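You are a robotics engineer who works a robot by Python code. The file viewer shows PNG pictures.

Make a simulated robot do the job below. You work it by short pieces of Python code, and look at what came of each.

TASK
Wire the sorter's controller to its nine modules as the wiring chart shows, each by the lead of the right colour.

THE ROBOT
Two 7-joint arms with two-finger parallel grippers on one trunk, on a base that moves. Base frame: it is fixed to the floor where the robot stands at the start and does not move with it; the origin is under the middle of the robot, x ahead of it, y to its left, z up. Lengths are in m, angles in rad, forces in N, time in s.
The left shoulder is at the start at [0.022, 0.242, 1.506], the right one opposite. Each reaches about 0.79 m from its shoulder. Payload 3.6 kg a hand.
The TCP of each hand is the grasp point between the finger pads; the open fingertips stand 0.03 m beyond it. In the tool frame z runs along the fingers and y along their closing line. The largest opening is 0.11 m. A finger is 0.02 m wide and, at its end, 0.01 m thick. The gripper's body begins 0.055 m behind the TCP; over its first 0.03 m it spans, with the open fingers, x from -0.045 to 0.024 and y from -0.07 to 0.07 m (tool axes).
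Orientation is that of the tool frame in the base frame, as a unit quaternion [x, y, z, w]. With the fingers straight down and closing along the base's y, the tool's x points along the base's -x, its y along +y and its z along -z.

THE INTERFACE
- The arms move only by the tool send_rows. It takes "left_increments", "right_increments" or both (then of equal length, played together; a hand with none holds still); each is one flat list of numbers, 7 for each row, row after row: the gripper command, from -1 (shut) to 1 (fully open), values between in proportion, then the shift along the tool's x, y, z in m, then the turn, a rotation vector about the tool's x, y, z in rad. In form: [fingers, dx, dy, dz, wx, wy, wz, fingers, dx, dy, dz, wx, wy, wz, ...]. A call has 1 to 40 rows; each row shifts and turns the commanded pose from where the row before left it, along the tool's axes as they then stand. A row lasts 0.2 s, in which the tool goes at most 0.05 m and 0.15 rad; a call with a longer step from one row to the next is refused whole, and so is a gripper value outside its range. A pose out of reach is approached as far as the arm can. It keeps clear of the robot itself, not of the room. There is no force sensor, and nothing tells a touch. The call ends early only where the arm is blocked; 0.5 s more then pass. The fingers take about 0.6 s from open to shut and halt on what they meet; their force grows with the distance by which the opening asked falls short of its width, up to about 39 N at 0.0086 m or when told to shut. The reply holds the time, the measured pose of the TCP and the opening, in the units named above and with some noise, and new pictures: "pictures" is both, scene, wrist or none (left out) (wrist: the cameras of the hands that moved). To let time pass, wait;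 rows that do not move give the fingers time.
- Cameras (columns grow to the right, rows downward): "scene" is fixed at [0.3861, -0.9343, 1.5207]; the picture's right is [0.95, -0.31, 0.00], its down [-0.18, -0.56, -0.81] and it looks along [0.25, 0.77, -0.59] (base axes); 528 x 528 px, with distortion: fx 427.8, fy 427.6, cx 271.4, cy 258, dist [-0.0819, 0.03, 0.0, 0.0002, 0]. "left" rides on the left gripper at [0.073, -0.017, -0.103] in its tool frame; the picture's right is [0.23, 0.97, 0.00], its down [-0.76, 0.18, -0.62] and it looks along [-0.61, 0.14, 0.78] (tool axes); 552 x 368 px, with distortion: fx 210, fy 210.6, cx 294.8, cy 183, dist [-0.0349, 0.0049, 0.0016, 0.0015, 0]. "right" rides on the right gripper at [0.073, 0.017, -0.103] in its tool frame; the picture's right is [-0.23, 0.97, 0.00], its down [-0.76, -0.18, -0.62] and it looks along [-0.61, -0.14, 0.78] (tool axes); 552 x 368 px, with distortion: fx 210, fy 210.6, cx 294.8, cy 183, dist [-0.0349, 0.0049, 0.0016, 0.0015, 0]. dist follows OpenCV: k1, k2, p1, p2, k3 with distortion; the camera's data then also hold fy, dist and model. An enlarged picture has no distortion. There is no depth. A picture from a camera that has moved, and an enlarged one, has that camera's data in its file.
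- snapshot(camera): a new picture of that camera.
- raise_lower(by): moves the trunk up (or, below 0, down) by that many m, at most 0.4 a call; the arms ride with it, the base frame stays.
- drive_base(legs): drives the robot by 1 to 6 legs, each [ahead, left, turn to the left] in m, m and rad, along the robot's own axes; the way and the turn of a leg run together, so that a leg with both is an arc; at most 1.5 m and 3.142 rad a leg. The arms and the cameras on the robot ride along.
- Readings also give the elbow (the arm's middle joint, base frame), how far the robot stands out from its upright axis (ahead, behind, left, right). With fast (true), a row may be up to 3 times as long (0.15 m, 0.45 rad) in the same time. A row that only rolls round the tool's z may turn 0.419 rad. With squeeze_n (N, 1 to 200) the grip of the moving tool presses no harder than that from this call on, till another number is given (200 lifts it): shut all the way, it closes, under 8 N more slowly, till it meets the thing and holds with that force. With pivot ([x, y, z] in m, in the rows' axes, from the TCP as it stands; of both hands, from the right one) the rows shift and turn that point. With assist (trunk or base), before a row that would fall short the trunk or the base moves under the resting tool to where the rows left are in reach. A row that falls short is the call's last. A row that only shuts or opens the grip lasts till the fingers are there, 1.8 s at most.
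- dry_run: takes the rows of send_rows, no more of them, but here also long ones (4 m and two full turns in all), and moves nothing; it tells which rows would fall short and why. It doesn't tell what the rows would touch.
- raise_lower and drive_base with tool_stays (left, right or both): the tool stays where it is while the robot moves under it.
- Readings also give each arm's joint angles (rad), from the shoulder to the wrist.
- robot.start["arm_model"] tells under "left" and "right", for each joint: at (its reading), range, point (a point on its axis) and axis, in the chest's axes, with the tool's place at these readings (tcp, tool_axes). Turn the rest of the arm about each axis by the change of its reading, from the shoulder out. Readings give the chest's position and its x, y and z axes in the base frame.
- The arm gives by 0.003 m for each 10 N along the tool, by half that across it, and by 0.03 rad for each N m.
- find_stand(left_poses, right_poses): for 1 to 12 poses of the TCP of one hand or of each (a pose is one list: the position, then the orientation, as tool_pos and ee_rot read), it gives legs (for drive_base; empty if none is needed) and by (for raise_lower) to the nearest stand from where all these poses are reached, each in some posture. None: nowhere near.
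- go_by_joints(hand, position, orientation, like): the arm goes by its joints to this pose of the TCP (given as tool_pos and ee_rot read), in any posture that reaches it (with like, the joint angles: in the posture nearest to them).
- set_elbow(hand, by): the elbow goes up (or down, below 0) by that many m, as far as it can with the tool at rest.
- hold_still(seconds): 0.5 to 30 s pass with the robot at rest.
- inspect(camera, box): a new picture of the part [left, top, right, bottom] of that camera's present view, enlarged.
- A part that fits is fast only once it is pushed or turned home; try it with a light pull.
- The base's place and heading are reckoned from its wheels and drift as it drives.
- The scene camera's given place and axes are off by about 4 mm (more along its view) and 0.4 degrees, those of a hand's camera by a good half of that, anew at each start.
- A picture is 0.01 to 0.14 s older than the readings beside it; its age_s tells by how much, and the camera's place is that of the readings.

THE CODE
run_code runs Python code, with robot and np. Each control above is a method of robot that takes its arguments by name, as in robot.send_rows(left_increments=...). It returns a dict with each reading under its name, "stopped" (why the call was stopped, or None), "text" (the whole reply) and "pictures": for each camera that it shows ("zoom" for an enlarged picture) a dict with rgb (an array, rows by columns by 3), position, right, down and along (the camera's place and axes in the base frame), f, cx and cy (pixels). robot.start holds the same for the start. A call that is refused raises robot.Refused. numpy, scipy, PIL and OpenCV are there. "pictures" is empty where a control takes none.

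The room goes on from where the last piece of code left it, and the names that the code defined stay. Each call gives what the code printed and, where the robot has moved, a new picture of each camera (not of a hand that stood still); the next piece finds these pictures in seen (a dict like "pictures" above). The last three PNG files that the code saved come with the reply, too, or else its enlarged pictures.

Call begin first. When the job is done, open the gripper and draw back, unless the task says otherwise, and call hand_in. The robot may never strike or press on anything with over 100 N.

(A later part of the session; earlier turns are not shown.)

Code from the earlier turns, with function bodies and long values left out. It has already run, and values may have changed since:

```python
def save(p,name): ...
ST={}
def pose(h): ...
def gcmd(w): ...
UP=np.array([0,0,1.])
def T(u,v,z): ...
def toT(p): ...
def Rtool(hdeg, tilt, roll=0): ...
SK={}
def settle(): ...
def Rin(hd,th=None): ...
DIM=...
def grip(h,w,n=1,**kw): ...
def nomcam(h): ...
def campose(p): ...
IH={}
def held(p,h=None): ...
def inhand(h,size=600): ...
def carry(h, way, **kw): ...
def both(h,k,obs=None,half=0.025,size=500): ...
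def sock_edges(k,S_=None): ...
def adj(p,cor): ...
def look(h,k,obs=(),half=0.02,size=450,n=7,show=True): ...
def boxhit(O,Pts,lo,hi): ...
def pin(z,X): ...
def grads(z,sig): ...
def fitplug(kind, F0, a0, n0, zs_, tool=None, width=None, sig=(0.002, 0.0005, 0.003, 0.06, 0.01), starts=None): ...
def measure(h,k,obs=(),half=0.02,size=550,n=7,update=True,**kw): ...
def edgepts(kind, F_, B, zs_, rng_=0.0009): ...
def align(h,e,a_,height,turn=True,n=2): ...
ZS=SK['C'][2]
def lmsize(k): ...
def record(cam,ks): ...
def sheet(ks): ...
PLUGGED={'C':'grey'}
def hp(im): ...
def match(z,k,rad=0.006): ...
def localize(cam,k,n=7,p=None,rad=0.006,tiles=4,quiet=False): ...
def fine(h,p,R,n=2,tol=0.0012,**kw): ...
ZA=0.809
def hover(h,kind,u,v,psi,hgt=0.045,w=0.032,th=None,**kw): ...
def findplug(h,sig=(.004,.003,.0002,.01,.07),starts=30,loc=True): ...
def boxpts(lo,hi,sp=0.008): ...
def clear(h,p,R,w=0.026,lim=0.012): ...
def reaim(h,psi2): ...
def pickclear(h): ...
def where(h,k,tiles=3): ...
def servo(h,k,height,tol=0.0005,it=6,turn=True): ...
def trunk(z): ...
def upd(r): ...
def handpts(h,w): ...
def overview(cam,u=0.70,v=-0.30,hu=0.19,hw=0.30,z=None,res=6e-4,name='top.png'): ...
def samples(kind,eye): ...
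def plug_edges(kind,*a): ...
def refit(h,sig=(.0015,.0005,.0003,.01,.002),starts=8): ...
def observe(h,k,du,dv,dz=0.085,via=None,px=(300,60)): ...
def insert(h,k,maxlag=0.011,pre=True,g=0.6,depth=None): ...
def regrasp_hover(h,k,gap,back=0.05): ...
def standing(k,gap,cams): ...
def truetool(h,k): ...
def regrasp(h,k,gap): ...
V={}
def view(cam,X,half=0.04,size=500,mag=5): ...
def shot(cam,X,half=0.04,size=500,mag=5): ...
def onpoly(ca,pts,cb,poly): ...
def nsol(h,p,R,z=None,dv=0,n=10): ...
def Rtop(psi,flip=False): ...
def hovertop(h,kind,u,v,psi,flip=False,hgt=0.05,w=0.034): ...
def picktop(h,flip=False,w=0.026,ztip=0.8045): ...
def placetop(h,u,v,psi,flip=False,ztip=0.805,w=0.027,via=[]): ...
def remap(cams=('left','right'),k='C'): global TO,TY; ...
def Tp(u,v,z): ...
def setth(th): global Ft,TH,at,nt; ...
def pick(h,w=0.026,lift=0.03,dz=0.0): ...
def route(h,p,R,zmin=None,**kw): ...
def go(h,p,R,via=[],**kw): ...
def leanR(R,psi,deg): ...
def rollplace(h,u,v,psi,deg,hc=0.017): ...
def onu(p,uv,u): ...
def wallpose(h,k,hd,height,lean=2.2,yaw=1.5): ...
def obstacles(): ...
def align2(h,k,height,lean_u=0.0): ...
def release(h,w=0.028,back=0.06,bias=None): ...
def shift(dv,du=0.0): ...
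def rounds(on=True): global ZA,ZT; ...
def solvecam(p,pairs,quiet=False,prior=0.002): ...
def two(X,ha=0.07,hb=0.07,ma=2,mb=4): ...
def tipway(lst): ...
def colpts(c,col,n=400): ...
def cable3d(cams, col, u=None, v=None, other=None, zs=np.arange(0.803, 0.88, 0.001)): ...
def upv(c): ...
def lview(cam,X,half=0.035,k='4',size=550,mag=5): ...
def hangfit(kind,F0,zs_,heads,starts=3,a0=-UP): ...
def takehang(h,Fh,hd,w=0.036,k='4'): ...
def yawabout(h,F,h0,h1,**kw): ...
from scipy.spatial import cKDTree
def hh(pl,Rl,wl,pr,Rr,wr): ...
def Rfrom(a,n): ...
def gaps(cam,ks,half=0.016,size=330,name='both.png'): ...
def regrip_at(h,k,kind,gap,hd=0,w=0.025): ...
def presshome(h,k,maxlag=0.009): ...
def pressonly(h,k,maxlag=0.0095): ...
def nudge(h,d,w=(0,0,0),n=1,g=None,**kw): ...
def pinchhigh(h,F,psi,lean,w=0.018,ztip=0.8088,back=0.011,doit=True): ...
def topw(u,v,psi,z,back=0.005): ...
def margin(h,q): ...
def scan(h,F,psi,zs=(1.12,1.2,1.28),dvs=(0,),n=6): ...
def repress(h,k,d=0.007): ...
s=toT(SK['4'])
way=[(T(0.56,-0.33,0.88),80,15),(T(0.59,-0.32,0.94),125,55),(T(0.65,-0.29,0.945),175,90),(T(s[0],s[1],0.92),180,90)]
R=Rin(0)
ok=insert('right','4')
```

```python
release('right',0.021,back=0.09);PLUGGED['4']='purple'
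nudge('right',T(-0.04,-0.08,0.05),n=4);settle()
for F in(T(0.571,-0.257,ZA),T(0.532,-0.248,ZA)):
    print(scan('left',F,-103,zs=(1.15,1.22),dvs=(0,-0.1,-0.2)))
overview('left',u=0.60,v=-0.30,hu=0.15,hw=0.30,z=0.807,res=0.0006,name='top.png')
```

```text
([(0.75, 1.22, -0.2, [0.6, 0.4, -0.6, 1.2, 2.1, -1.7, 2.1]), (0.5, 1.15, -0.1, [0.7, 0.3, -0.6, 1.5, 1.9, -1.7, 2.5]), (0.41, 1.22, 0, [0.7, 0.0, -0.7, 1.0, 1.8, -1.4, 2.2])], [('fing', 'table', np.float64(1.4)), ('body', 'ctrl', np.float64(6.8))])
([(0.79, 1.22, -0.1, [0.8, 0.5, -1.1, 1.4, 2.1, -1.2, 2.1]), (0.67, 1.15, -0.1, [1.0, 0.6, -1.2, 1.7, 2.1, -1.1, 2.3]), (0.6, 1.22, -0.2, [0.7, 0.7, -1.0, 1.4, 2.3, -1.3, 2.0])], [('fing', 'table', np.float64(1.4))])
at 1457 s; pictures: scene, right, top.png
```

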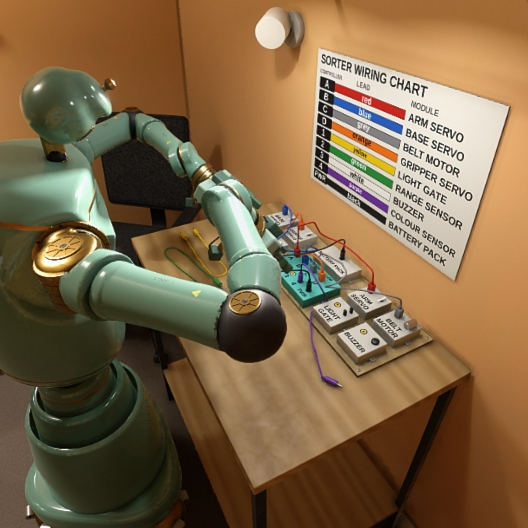

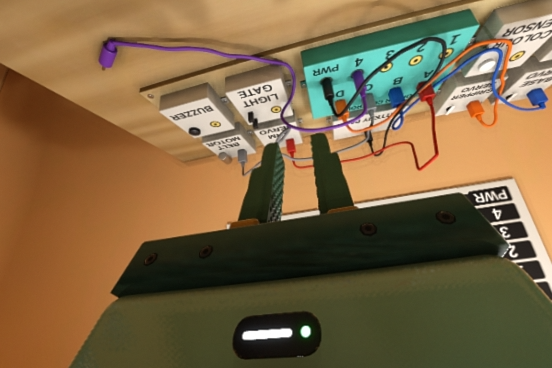

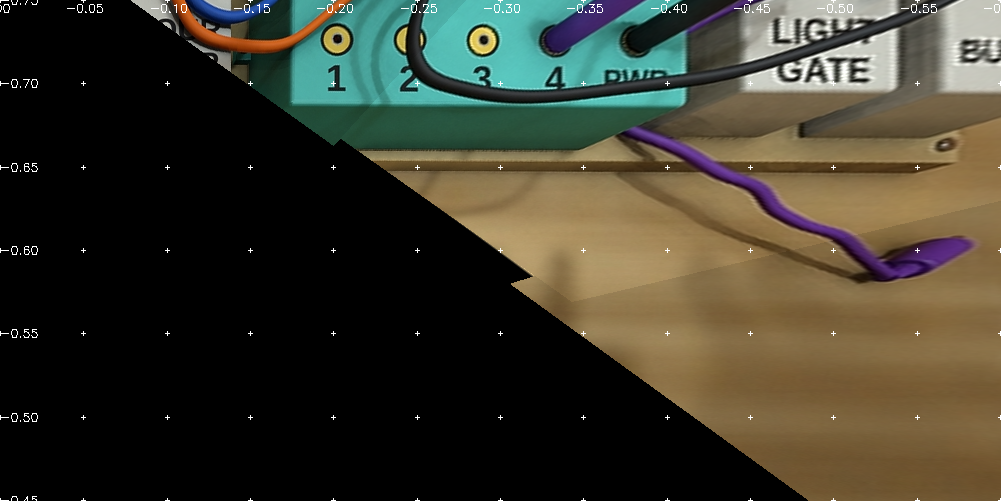

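```python
go('left',T(0.56,0.08,1.03),Rtool(-60,35));settle()
trunk(1.18)
_=route('right',T(0.57,-0.55,0.94),Rtool(60,0),g=gcmd(0.05))
overview('right',u=0.59,v=-0.55,hu=0.06,hw=0.08,z=0.807,res=0.00025,name='top.png')
```

```text
left at [0.5609 0.0805 1.0312] err [0.8 0.7 1.2] [-0.15 -0.16  0.01] q [2.274, 1.297, -1.815, 2.251, 2.196, -1.23, 0.257]
chest [ 0.1618 -0.1338  1.1785]
right at [ 0.5705 -0.551   0.9407] err [ 0.7 -0.9  0.7] [-0.    0.   -0.35] q [1.635, 1.21, -1.593, 1.733, 2.072, -1.77, 0.007]
at 1466 s; pictures: scene, right, left, top.png
```

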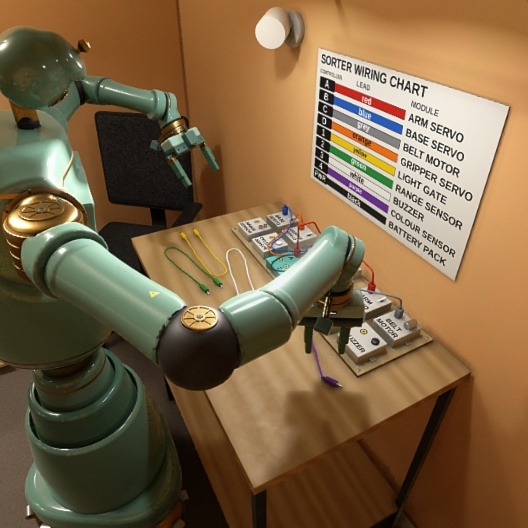

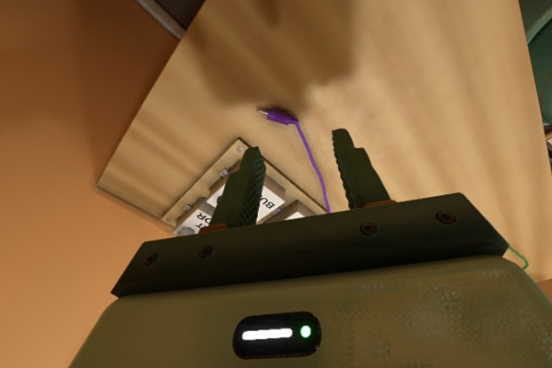

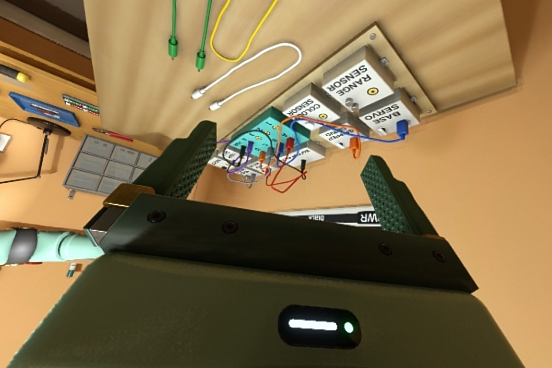

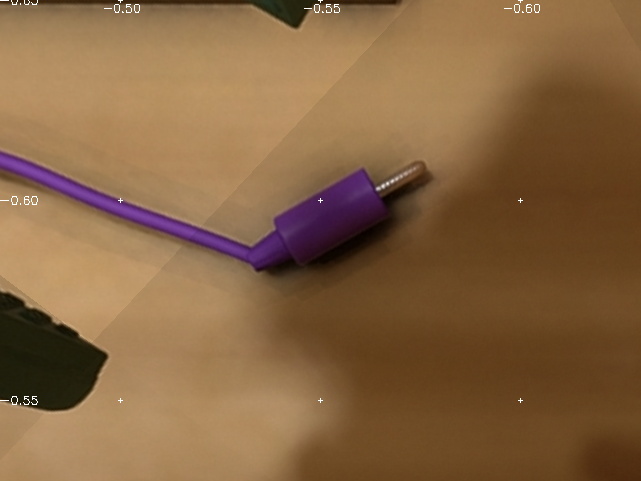

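```python
for th in(55,48,41):
    setth(th);print(th,scan('right',T(0.602,-0.564,ZA),-62,zs=(1.12,1.18,1.25)))
setth(48)
print(hover('right','jack',0.602,-0.564,-62,hgt=0.045,w=0.032))
print(pickclear('right'))
```

```text
55 ([(0.68, 1.18, 0, [0.5, 0.7, -0.7, 1.8, 0.6, -2.2, -0.7]), (0.37, 1.12, 0, [0.8, 0.9, -1.0, 2.0, 1.0, -2.5, -0.3])], [('fing', 'table', np.float64(1.4))])
48 ([(0.95, 1.25, 0, [0.8, 0.8, -1.3, 1.6, 0.8, -1.9, -0.5]), (0.69, 1.18, 0, [0.5, 0.7, -0.7, 1.8, 0.7, -2.2, -0.7]), (0.43, 1.12, 0, [0.8, 0.9, -0.9, 2.0, 1.1, -2.4, -0.4])], [('fing', 'table', np.float64(1.4))])
41 ([(0.94, 1.25, 0, [0.4, 0.6, -0.6, 1.6, 0.5, -1.9, -1.0]), (0.68, 1.18, 0, [0.6, 0.8, -0.8, 1.8, 0.9, -2.1, -0.7]), (0.48, 1.12, 0, [0.4, 0.3, -0.1, 2.0, 0.5, -2.4, -1.3])], [('fing', 'table', np.float64(1.4))])
right at [ 0.5882 -0.5346  0.8714] err [-0.   2.6 -2.2] [-0.27 -0.09  0.12] q [1.489, 0.962, -1.862, 1.939, 1.248, -2.061, -0.218]
  fit 0.613 [-1.16 -0.54 -0.06] [-0.5  2.1]
  fit 0.612 [-1.13 -0.55 -0.03] [-0.2  2. ]
  fit 0.610 [-1.15 -0.55  0.03] [-0.1  2. ]
plug [ 0.601  -0.5632  0.8077] -59.9
True
[('fing', 'table', np.float64(1.4))]
at 1470 s; pictures: scene, right, plug.png
```

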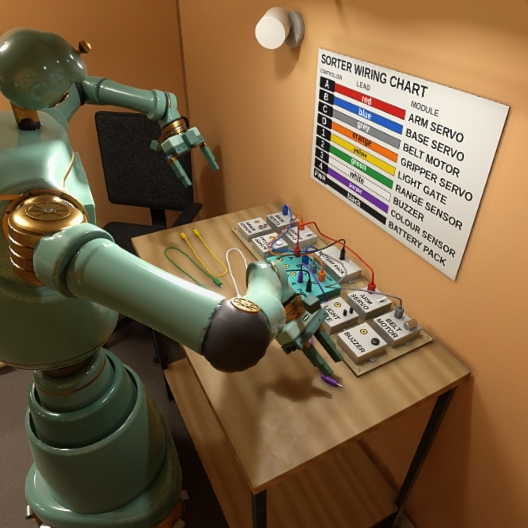

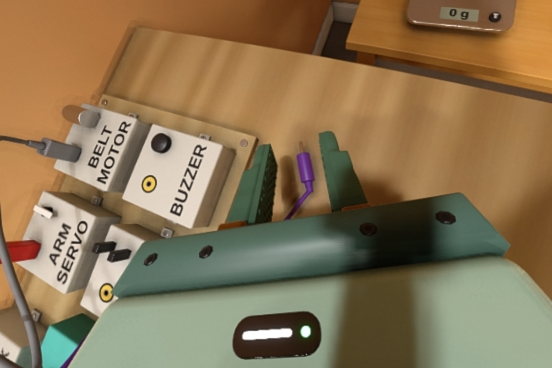

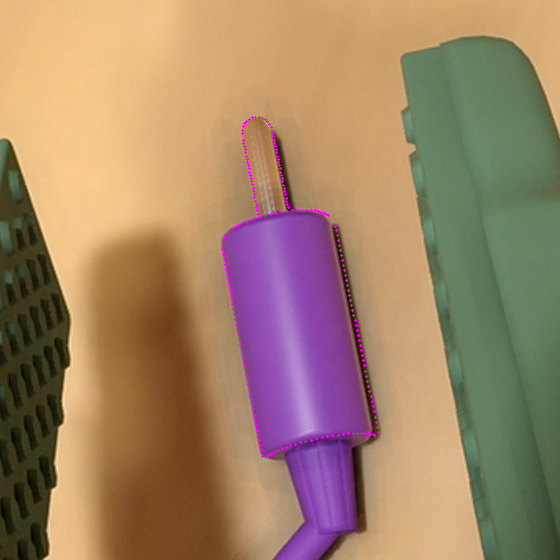

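```python
pick('right',w=0.028)
way=[(T(0.60,-0.55,0.90),-65,10),(T(0.63,-0.50,1.02),-120,55),(T(0.68,-0.42,1.13),-170,90)]
print(carry('right',way,test=True)[:300])
carry('right',way,step=0.03)
a=shot('left',T(0.70,-0.33,0.98),0.2,700,1.5);b=shot('scene',T(0.72,-0.3,0.98),0.24,700,2.2);save(np.hstack([a,b]),'both.png')
```

```text
right at [ 0.5867 -0.5348  0.848 ] err [1.8 0.8 1.4] [-0.13  0.25 -0.02] q [1.454, 0.941, -1.904, 1.895, 1.152, -1.962, -0.257]
corner z 0.8022 off [0.2 1.3 0. ]
width 0.0116 0.0116
  fit 0.643 [ 0.29  0.21 -0.05] [-0.  0.]
  fit 0.643 [0.26 0.21 0.03] [-0.1  0.1]
  fit 0.643 [ 0.29  0.22 -0.07] [0.1 0. ]
in hand a,y,n [17.  -0.2  5.6]
every row is in reach
right at [ 0.6555 -0.4241  1.1627] err [-2.7 -1.   0.1] [ 0.13 -0.74  0.4 ] q [2.018, 1.089, -1.511, 1.967, 1.766, -1.47, 1.152]
at 1485 s; pictures: scene, right, held.png, both.png
```

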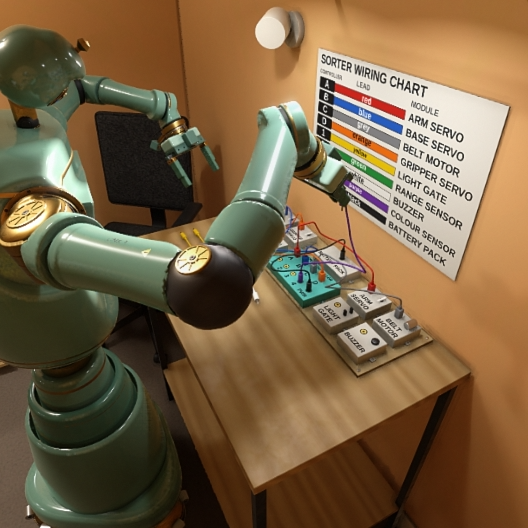

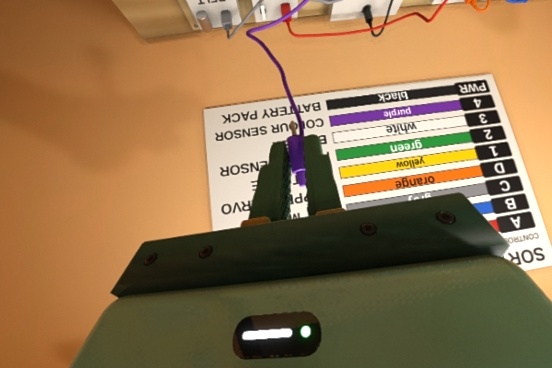

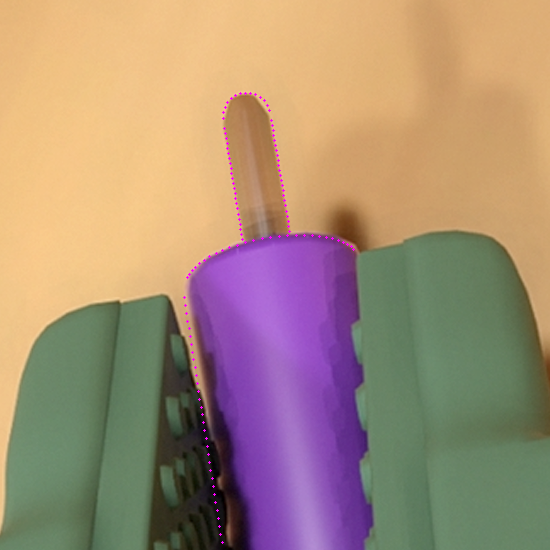

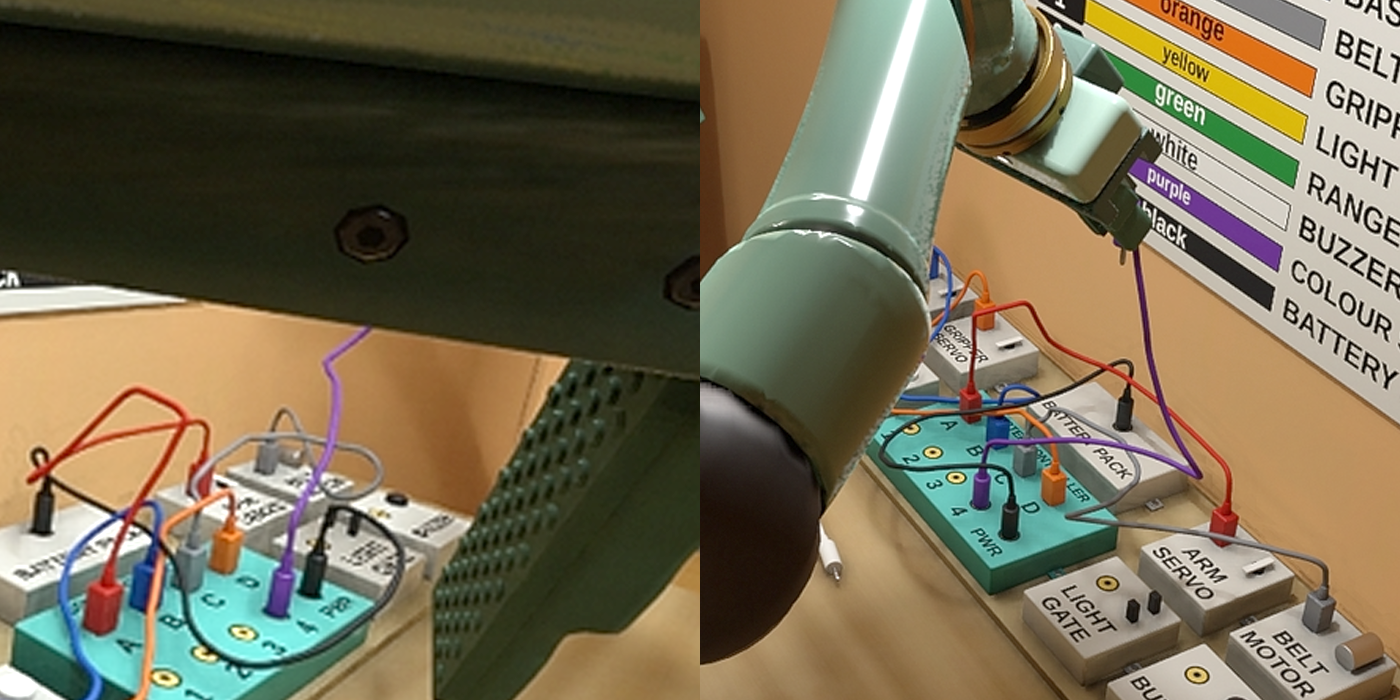

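```python
_=observe('left','colour',-0.13,0.28,0.17)
s=toT(SK['colour'])
way=[(T(0.73,-0.30,1.13),-170,90),(T(0.745,-0.16,1.09),-168,90),(T(0.735,-0.07,1.0),-168,90)]
print(carry('right',way,test=True)[:300])
carry('right',way,step=0.03)
trunk(1.11)
R=Rin(12);print(clear('right',SK['colour']-R@IH['right'][1],R,0.022,0.012),hh(*pose('left'),0.11,SK['colour']+UP*0.03-R@IH['right'][1],R,0.02))
carry('right',[(SK['colour']+UP*0.06,-168,90)],step=0.015)
a=shot('left',SK['colour']+T(0,-0.03,0.03),0.09,700,2.5);b=shot('right',SK['colour']+T(0,0,0.02),0.07,700,2);save(np.hstack([a,b]),'both.png')
```

```text
left at [0.6524 0.1079 1.0084] err [-2.  -2.2 -0.3] [0.17 0.27 0.13] q [1.702, 1.178, -1.733, 1.712, 2.588, -0.834, -0.833]
every row is in reach
right at [ 0.7153 -0.0725  1.0331] err [1.5 2.2 0.5] [-0.07  0.25 -0.23] q [1.834, 0.033, -1.714, 1.375, 1.4, -1.388, 1.676]
chest [ 0.1866 -0.1359  1.113 ]
[('fing', 'colourknob', np.float64(1.1)), ('fing', 'colourm', np.float64(5.0))] (79.6, 'fing', 'body')
right at [ 0.6991 -0.0638  0.9308] err [-0.2  0.7  0.7] [-0.29 -0.27 -0.36] q [1.852, 0.033, -1.754, 1.522, 1.312, -1.454, 1.862]
at 1496 s; pictures: scene, right, left, both.png
```

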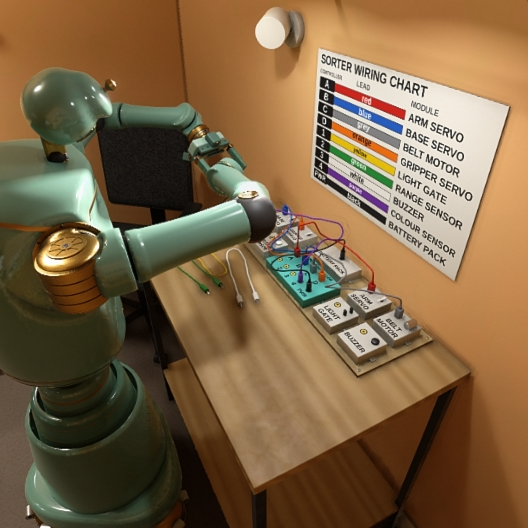

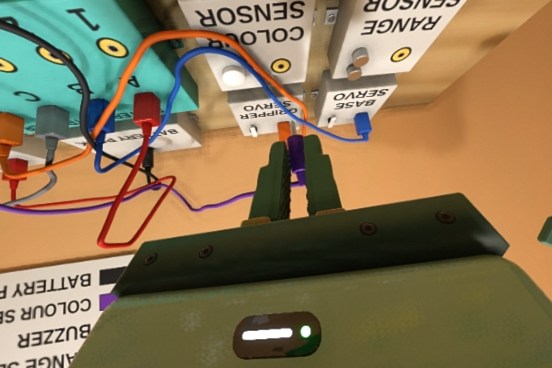

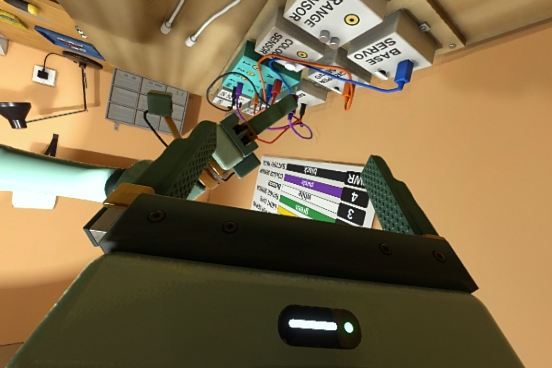

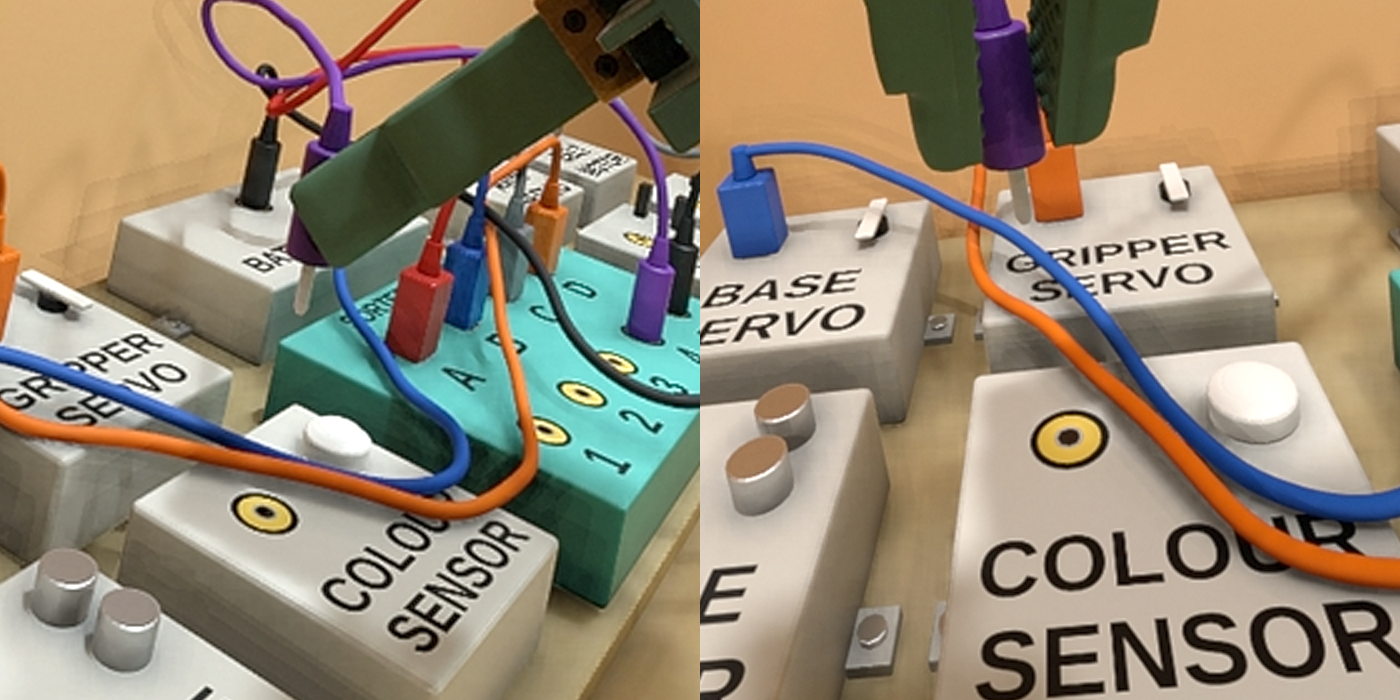

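```python
P=onpoly(V['right'],[(320,305),(370,355),(420,400),(470,450),(520,505),(570,555)],V['left'],[(0,415),(50,433),(130,437),(220,452),(300,472),(380,497),(440,512),(500,497),(528,465)])
kind,Ft_,_a,_n=IH['right']
for hd in(12,0,-15,-25):
    R=Rin(hd);p=SK['colour']-R@Ft_;fp=p+handpts('right',0.0116)['fing']@R.T
    Q=np.vstack([np.linspace(P[i],P[i+1],10) for i in range(len(P)-1)]);low=fp[fp[:,2]<ZS+0.012]
    print(hd,round(cKDTree(low[:,:2]).query(Q[:,:2])[0].min()*1000,1),clear('right',p,R,0.021,0.012),hh(*pose('left'),0.11,p+UP*0.03,R,0.02))
print(carry('right',[(SK['colour']+UP*0.06,-200,90),(SK['colour'],-200,90)],test=True)[:200])
```

```text
(320, 305) [ 0.769 -0.05   0.837] 0.0
(370, 355) [ 0.739 -0.063  0.842] 0.0
(420, 400) [ 0.724 -0.073  0.842] 0.0
(470, 450) [ 0.711 -0.081  0.841] 0.0
(520, 505) [ 0.697 -0.087  0.84 ] 0.0
(570, 555) [ 0.683 -0.092  0.844] 0.0
12 0.2 [('fing', 'colourknob', np.float64(1.6)), ('fing', 'colourm', np.float64(5.0))] (79.5, 'fing', 'body')
0 0.4 [('fing', 'colourknob', np.float64(4.7)), ('fing', 'colourm', np.float64(5.0))] (66.4, 'fing', 'body')
-15 2.8 [('fing', 'colourknob', np.float64(4.5)), ('fing', 'colourm', np.float64(5.0))] (44.2, 'fing', 'wrist')
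-25 5.4 [('fing', 'colourm', np.float64(5.0)), ('fing', 'colourknob', np.float64(5.1))] (23.6, 'fing', 'wrist')
every row is in reach
at 1496 s; pictures: scene
```

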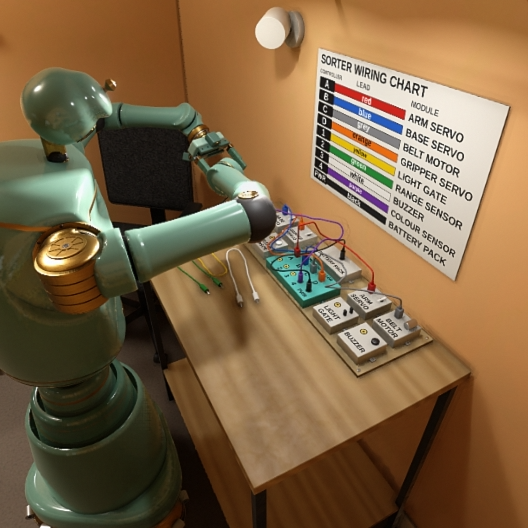

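```python
_=observe('left','colour',-0.03,0.31,0.16)
R=Rin(-28);p=SK['colour']-R@Ft_;print([hh(*pose('left'),0.11,p+UP*z,R,0.02) for z in(0,0.06)],hh(*pose('left'),0.11,p-R[:,2]*0.09,R,0.02))
way=[(SK['colour']+UP*0.06,-208,90),(SK['colour']+UP*0.034,-208,90)]
print(carry('right',way+[(SK['colour']-UP*0.01,-208,90)],test=True)[:250])
carry('right',way,step=0.012)
e=measure('right','colour',['left'],sig=(.0015,.0007,.0015,.03,.003),starts=8)
```

```text
left at [0.7137 0.1234 1.0029] err [-0.5 -1.5  0.4] [ 0.12 -0.04 -0.41] q [1.634, 0.935, -1.286, 1.208, 2.873, -1.644, -0.784]
[(56.0, 'fing', 'wrist'), (48.7, 'fing', 'body')] (40.1, 'fing', 'body')
every row is in reach
right at [ 0.7028 -0.0481  0.9021] err [ 1.1  1.8 -2. ] [ 0.19 -0.04  0.01] q [1.822, -0.342, -1.855, 1.011, 1.628, -1.862, 2.484]
  loc right 11 shift [-0.   0.   1.5] turn [-0.15 -0.07  0.14] px 0.21
  loc left 12 shift [-1.   1.  -0.3] turn [-0.1   0.05  0.14] px 0.11
  fit 0.635 [-0.06 -0.27  0.21] [0.7 0.1]
  fit 0.631 [-0.05 -0.25  0.41] [-0.4  0.1]
  fit 0.630 [-0.05 -0.25  0.41] [-0.3  0. ]
tip - socket [ 1.72  2.92 18.47] axis [-0.009  0.006 -1.   ] | in hand a,n from corner 16.9 5.8 pitch 0.7
at 1501 s; pictures: scene, right, left, both.png
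```

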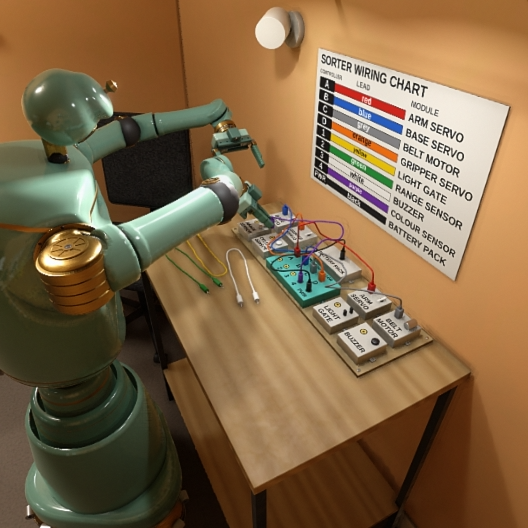

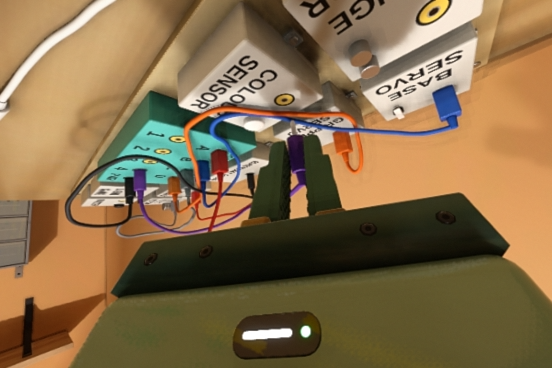

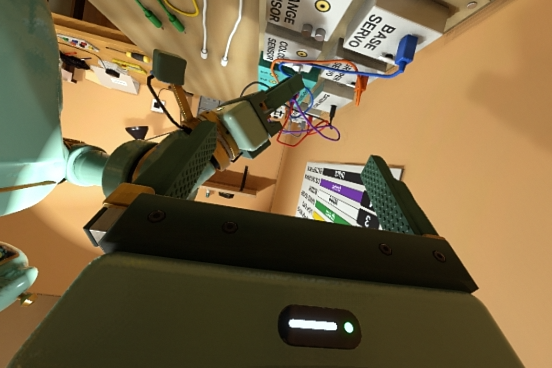

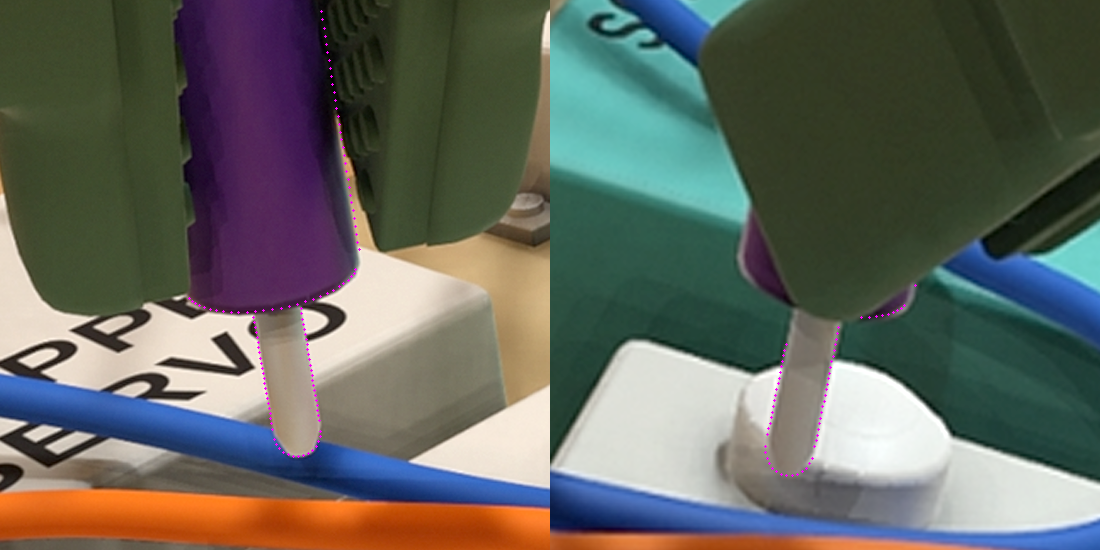

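```python
ok=insert('right','colour');print(ok)
if ok: repress('right','colour')
_=look('right','colour',['left'])
print(ST['right_joint angles'])
```

```text
[('pre', [-0.8, -1.0, 8.0], [-0.002, 0.001]), (0.0, [0.4, -0.5, 5.2]), (0.0, [-0.3, 0.0, 2.6]), (0.1, [-0.7, -1.0, -0.2]), (0.9, [0.2, -0.0, -2.3]), (1.4, [0.1, 0.0, -5.8]), (2.8, [0.2, -0.1, -8.4]), (3.4, [0.3, -0.1, -11.8]), (4.6, [0.2, -0.1, -13.8]), (6.6, [0.2, -0.1, -13.8])]
lag 6.6 deepest -13.85 under a light pull [  0.2   -0.1  -13.88]
True
repress [-13.85 -13.87 -13.86]
  loc right 11 shift [-0.1  0.9  0.3] turn [-0.1  -0.1   0.05] px 0.17
tip - socket [  0.13  -0.11 -13.88] axis [-0.002 -0.    -1.   ] n [-0.884  0.468  0.001]
  loc left 10 shift [-1.1  1.  -0.2] turn [-0.1   0.04  0.15] px 0.11
[1.754, -0.349, -1.89, 0.995, 1.559, -1.827, 2.494]
at 1520 s; pictures: scene, right, both.png
```

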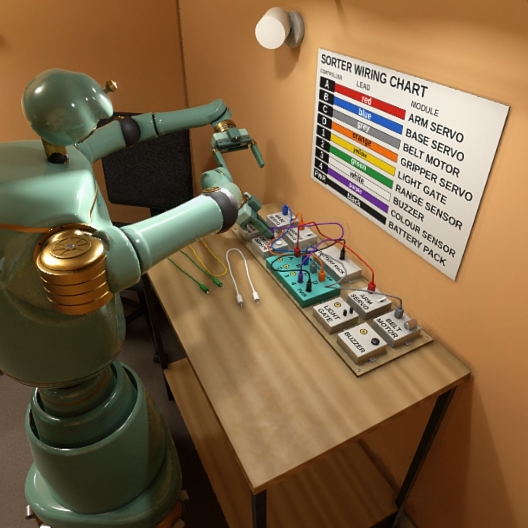

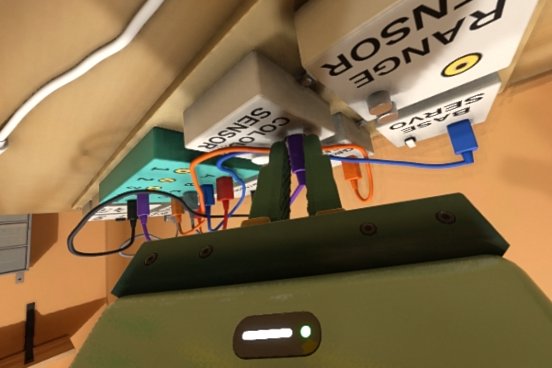

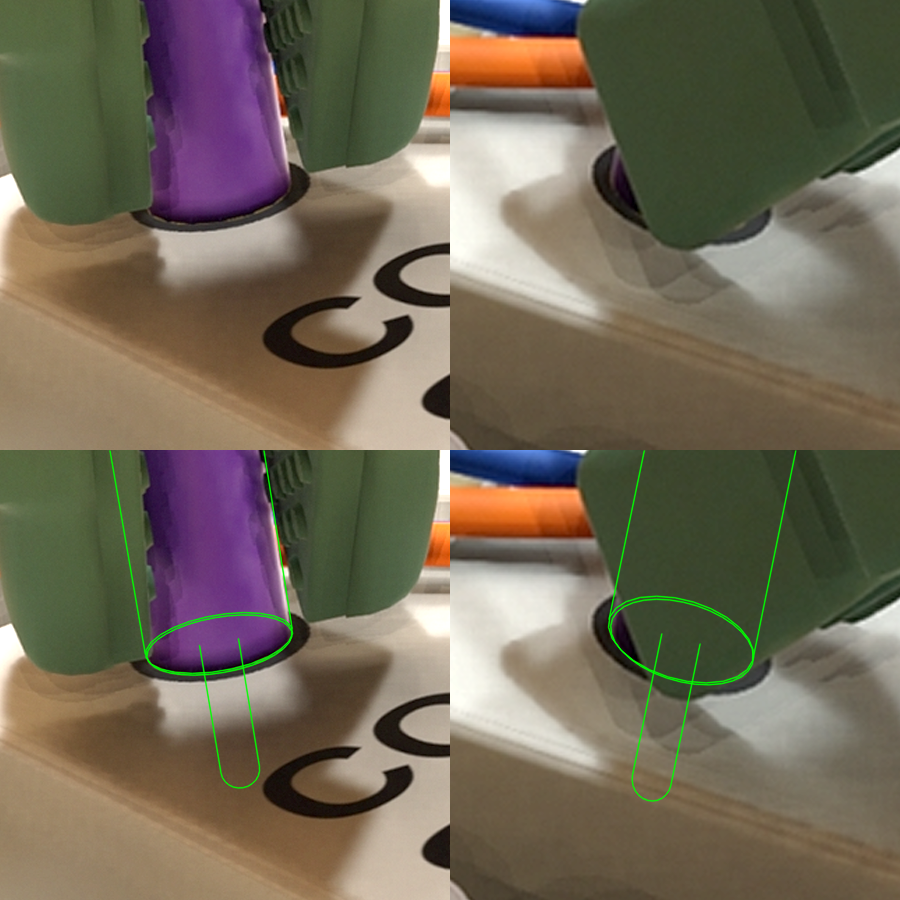

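```python
release('right',0.021,back=0.06);PLUGGED['colour']='purple'
go('right',T(0.58,-0.36,1.04),Rtool(30,35),via=[(T(0.62,-0.06,1.0),Rtool(-10,40)),(T(0.59,-0.2,1.04),Rtool(15,38))],g=1);settle()
go('left',T(0.56,0.08,1.03),Rtool(-60,35),via=[(T(0.64,0.12,1.04),pose('left')[1])]);settle()
trunk(1.2)
shift(-0.15)
setth(50)
print(scan('left',T(0.571,-0.257,ZA),-103,zs=(1.2,)))
```

```text
right at [ 0.5825 -0.3576  1.0413] err [2.1 2.8 1.3] [ 0.3  -0.22  0.34] q [1.798, 1.145, -1.22, 2.288, 1.92, -1.578, 1.084]
left at [0.5603 0.0813 1.0293] err [ 0.1  1.4 -0.7] [ 0.06 -0.5   0.13] q [1.733, 1.29, -1.208, 2.255, 2.173, -1.422, 0.372]
chest [ 0.1552 -0.1345  1.1975]
None [0.1495, -0.2599, 0.144] [ 0.1549 -0.2831  1.1984]
  loc left 24 shift [-1.4  0.8 -1.2] turn [-0.1  -0.07  0.27] px 0.15
  loc right 28 shift [1.4 0.8 0.4] turn [-0.06 -0.16  0.12] px 0.16
([(0.72, 1.2, 0, [0.7, 0.4, -0.8, 1.4, 2.0, -1.5, 2.3])], [('fing', 'table', np.float64(1.4)), ('body', 'ctrl', np.float64(9.5))])
at 1536 s; pictures: scene, right, left, 5230_zoom.png, 5231_zoom.png, 5232_zoom.png
```

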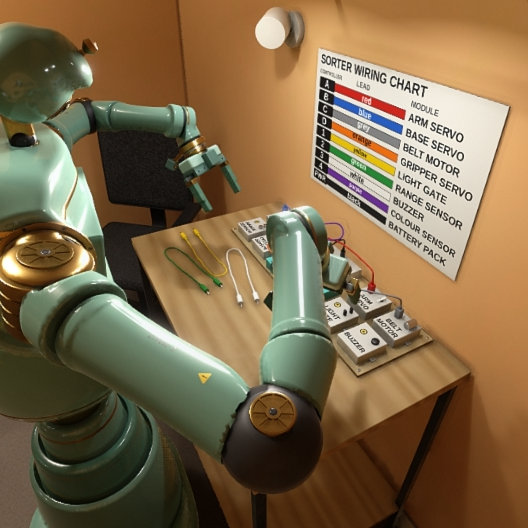

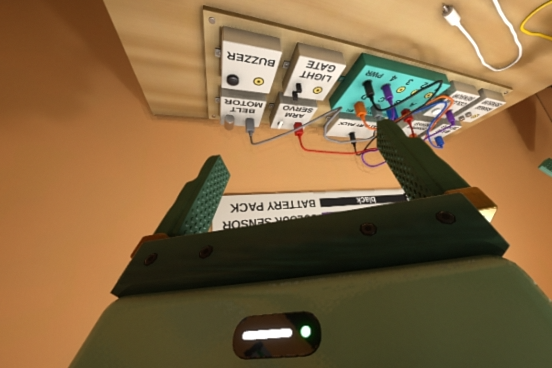

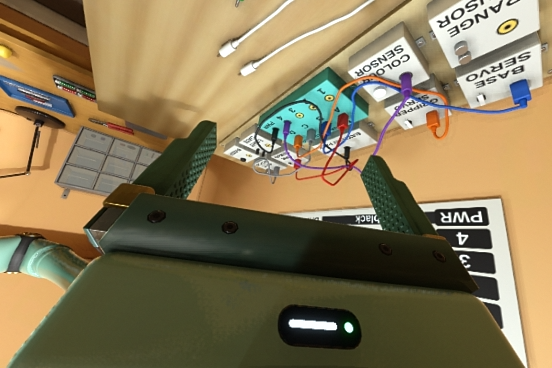

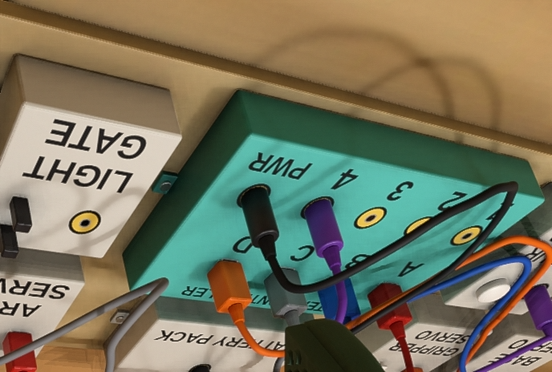

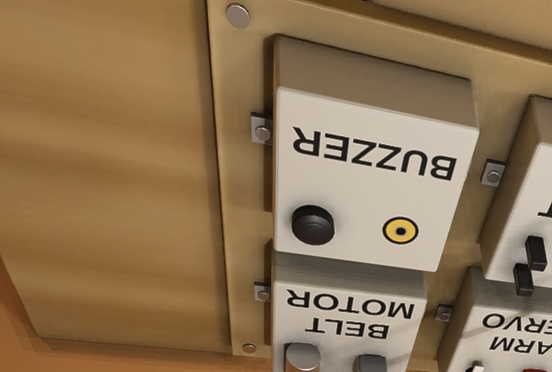

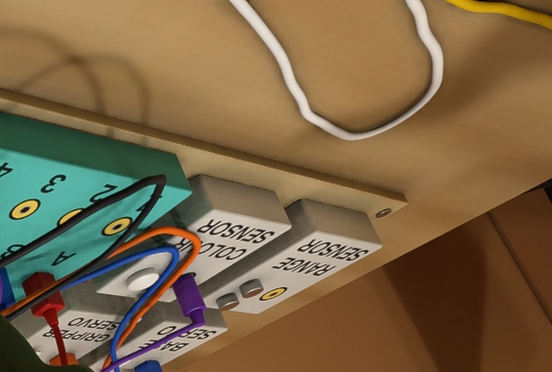

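```python
go('right',T(0.58,-0.52,1.03),Rtool(45,35));settle()
print(hover('left','jack',0.571,-0.257,-100,hgt=0.05,w=0.028))
print(pickclear('left'))
```

```text
right at [ 0.58   -0.5204  1.0297] err [ 0.  -0.4 -0.3] [-0.01 -0.16  0.09] q [1.445, 1.176, -1.299, 2.129, 1.754, -1.223, 0.48]
left at [ 0.5795 -0.229   0.8793] err [ 3.5 -2.3  1.3] [-0.01  0.08 -0.05] q [1.319, 0.677, -1.632, 1.566, 2.367, -0.904, 2.115]
  fit 0.624 [-0.33  3.01 -0.05] [-0.1 -3.9]
  fit 0.623 [-0.32  2.99 -0.09] [-0.1 -3.9]
  fit 0.623 [-0.27  2.99 -0.14] [-0.2 -3.9]
plug [ 0.574  -0.2572  0.8077] -103.9
True
[('fing', 'table', np.float64(1.4)), ('body', 'ctrl', np.float64(6.9))]
at 1546 s; pictures: scene, right, left, plug.png
```

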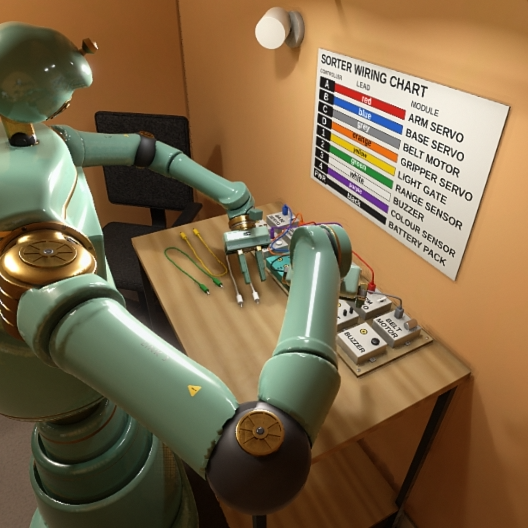

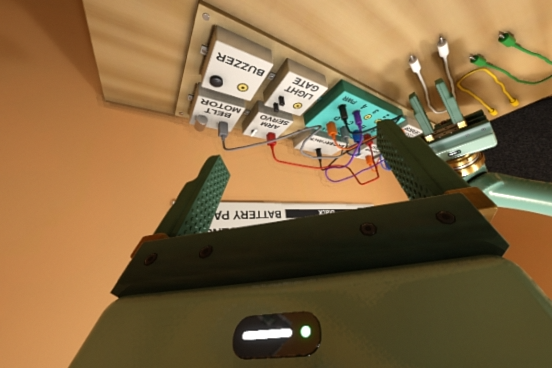

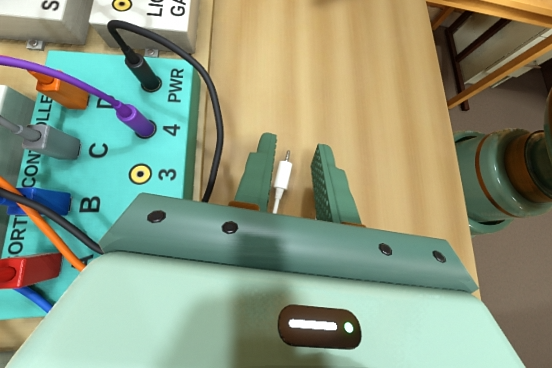

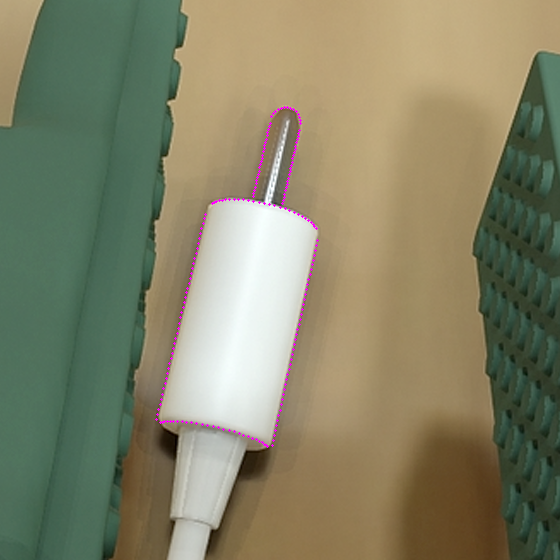

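```python
reaim('left',-96);c=pickclear('left');print(c)
assert all(x[2]>6 for x in c if x[1]!='table')
pick('left',w=0.026)
s=toT(SK['3'])
way=[(T(0.575,-0.26,0.89),-100,15),(T(0.60,-0.255,0.95),-145,60),(T(0.66,-0.24,0.945),-185,90),(T(s[0],s[1],0.92),-185,90)]
print(carry('left',way,test=True)[:300])
```

```text
[('fing', 'table', np.float64(1.4))]
left at [ 0.5781 -0.224   0.8453] err [-1.5  0.8 -0.7] [-0.13  0.15 -0.24] q [1.258, 0.675, -1.656, 1.534, 2.332, -0.799, 2.065]
corner z 0.8008 off [ 1.1  2.3 -0. ]
corner z 0.8002 [ 0.7  0.1 -0.7]
width 0.011 0.011
  fit 0.625 [ 0.08 -0.22 -0.07] [ 0.5 -0.1]
  fit 0.625 [ 0.04 -0.21 -0.01] [ 0.5 -0. ]
  fit 0.624 [ 0.06 -0.21 -0.04] [ 0.6 -0.1]
in hand a,y,n [16.2  0.2  7.5]
every row is in reach
at 1555 s; pictures: scene, left, held.png
```

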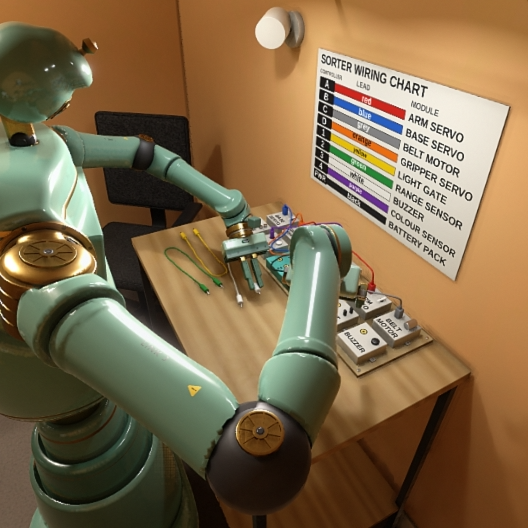

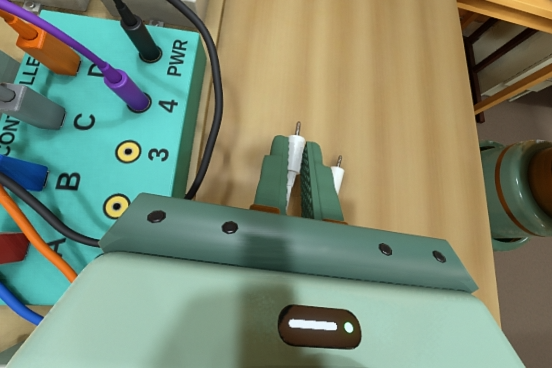

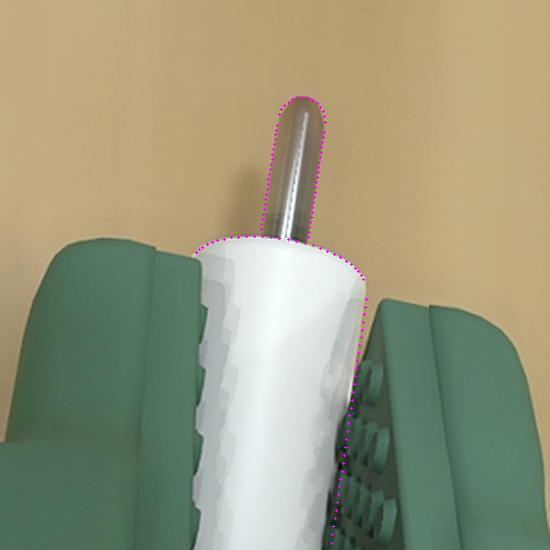

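```python
carry('left',way,step=0.025)
trunk(1.11)
_=observe('right','3',-0.20,-0.24,0.15)
R=Rin(-5);print(clear('left',SK['3']-R@IH['left'][1],R,0.021,0.012),hh(SK['3']-R@IH['left'][1],R,0.02,*pose('right'),0.11))
carry('left',[(SK['3']+UP*0.034,-185,90)],step=0.01)
e=measure('left','3',['right'],sig=(.0015,.0007,.0015,.03,.003),starts=8)
```

```text
left at [ 0.6673 -0.2332  0.9501] err [-1.4  2.2 -2.7] [-0.08  0.44  0.03] q [1.845, 0.342, -2.054, 1.799, 1.187, -1.29, 2.08]
chest [ 0.1853 -0.284   1.1129]
right at [ 0.5839 -0.392   0.9949] err [ 3.4 -1.  -0.2] [-0.07  0.13 -0.17] q [1.417, 1.009, -1.187, 2.368, 1.267, -0.974, 0.81]
[('fing', 'ctrl', np.float64(4.8)), ('fing', 'plug4', np.float64(6.8)), ('fing', 'relief4', np.float64(9.2))] (62.5, 'wrist', 'fing')
left at [ 0.6692 -0.2358  0.9041] err [ 0.9 -0.  -0.2] [-0.24 -0.04  0.2 ] q [2.019, 0.38, -2.005, 1.955, 1.285, -1.412, 2.161]
  loc left 21 shift [ 0.3  0.8 -0.1] turn [ 0.01 -0.15  0.07] px 0.29
  loc right 18 shift [-0.6  0.2  0.7] turn [ 0.08 -0.15  0.16] px 0.21
  fit 0.514 [-0.13  0.08  0.53] [ 0.5 -0. ]
  fit 0.513 [-0.16  0.08  0.49] [ 0.8 -0. ]
  fit 0.513 [-0.13  0.08  0.53] [0.5 0. ]
tip - socket [-0.41  0.85 21.08] axis [-0.016 -0.003 -1.   ] | in hand a,n from corner 16.1 8.0 pitch 1.0
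at 1571 s; pictures: scene, right, left, both.png
```

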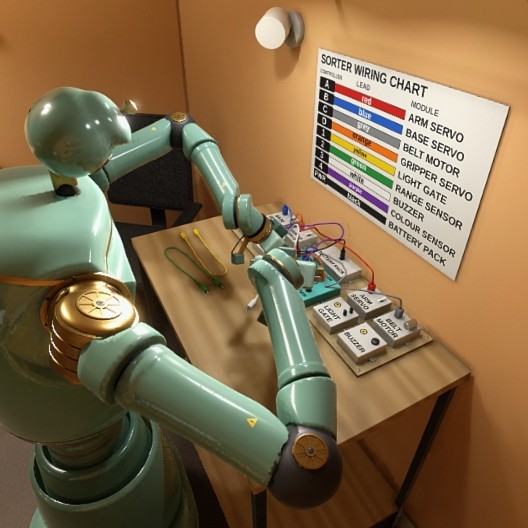

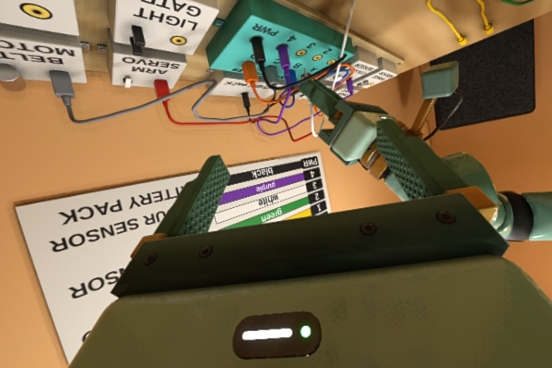

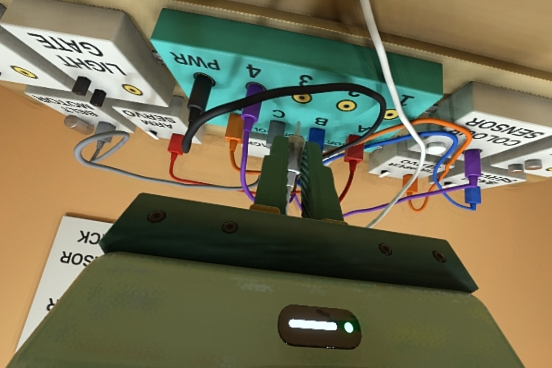

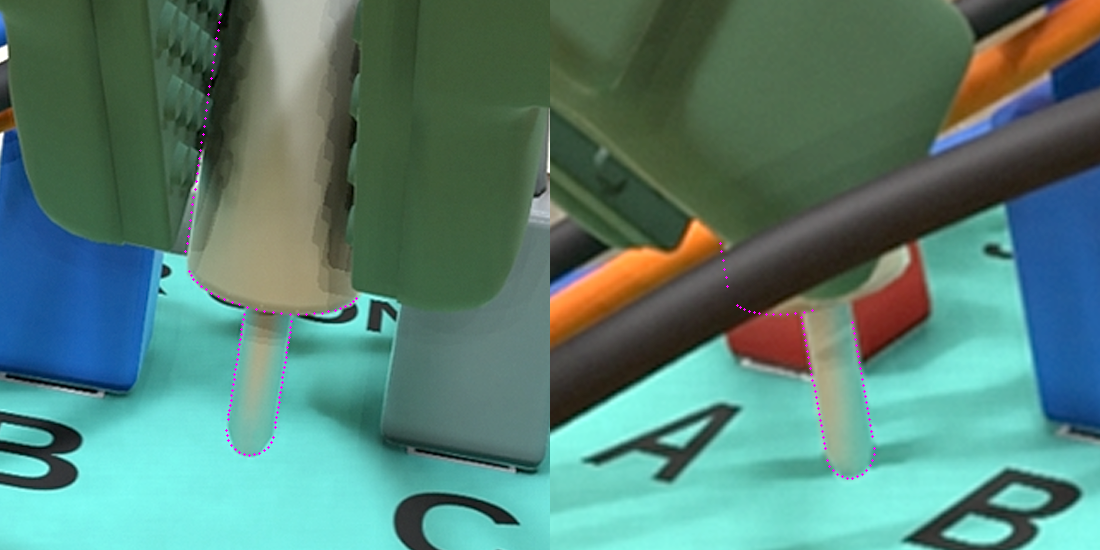

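```python
ok=insert('left','3');print(ok)
if ok: repress('left','3')
_=look('left','3',['right'])
```

```text
[('pre', [0.7, 0.1, 8.3], [-0.005, 0.001]), (0.0, [-0.1, -1.0, 4.9]), (0.0, [-0.5, -0.6, 4.3]), (0.0, [0.8, 0.2, 2.4]), (0.0, [-0.1, 0.9, 0.6]), (0.0, [-0.1, -0.6, -1.2]), (0.9, [0.0, -0.0, -3.3]), (1.6, [-0.1, 0.0, -6.6]), (3.5, [0.0, 0.0, -8.7]), (4.5, [-0.0, 0.0, -11.7]), (5.7, [0.0, 0.0, -13.8]), (7.7, [0.0, 0.0, -13.8])]
lag 7.7 deepest -13.78 under a light pull [ -0.1    0.02 -13.61]
True
repress [-13.49 -13.77 -13.7 ]
  loc left 13 shift [-0.5 -0.4 -0.7] turn [-0.08 -0.16  0.16] px 0.36
tip - socket [ -0.05   0.01 -13.7 ] axis [-0.     0.003 -1.   ] n [-0.997  0.081  0.001]
  loc right 12 shift [-0.7  0.2  0.7] turn [ 0.08 -0.15  0.16] px 0.24
at 1592 s; pictures: scene, left, both.png
```

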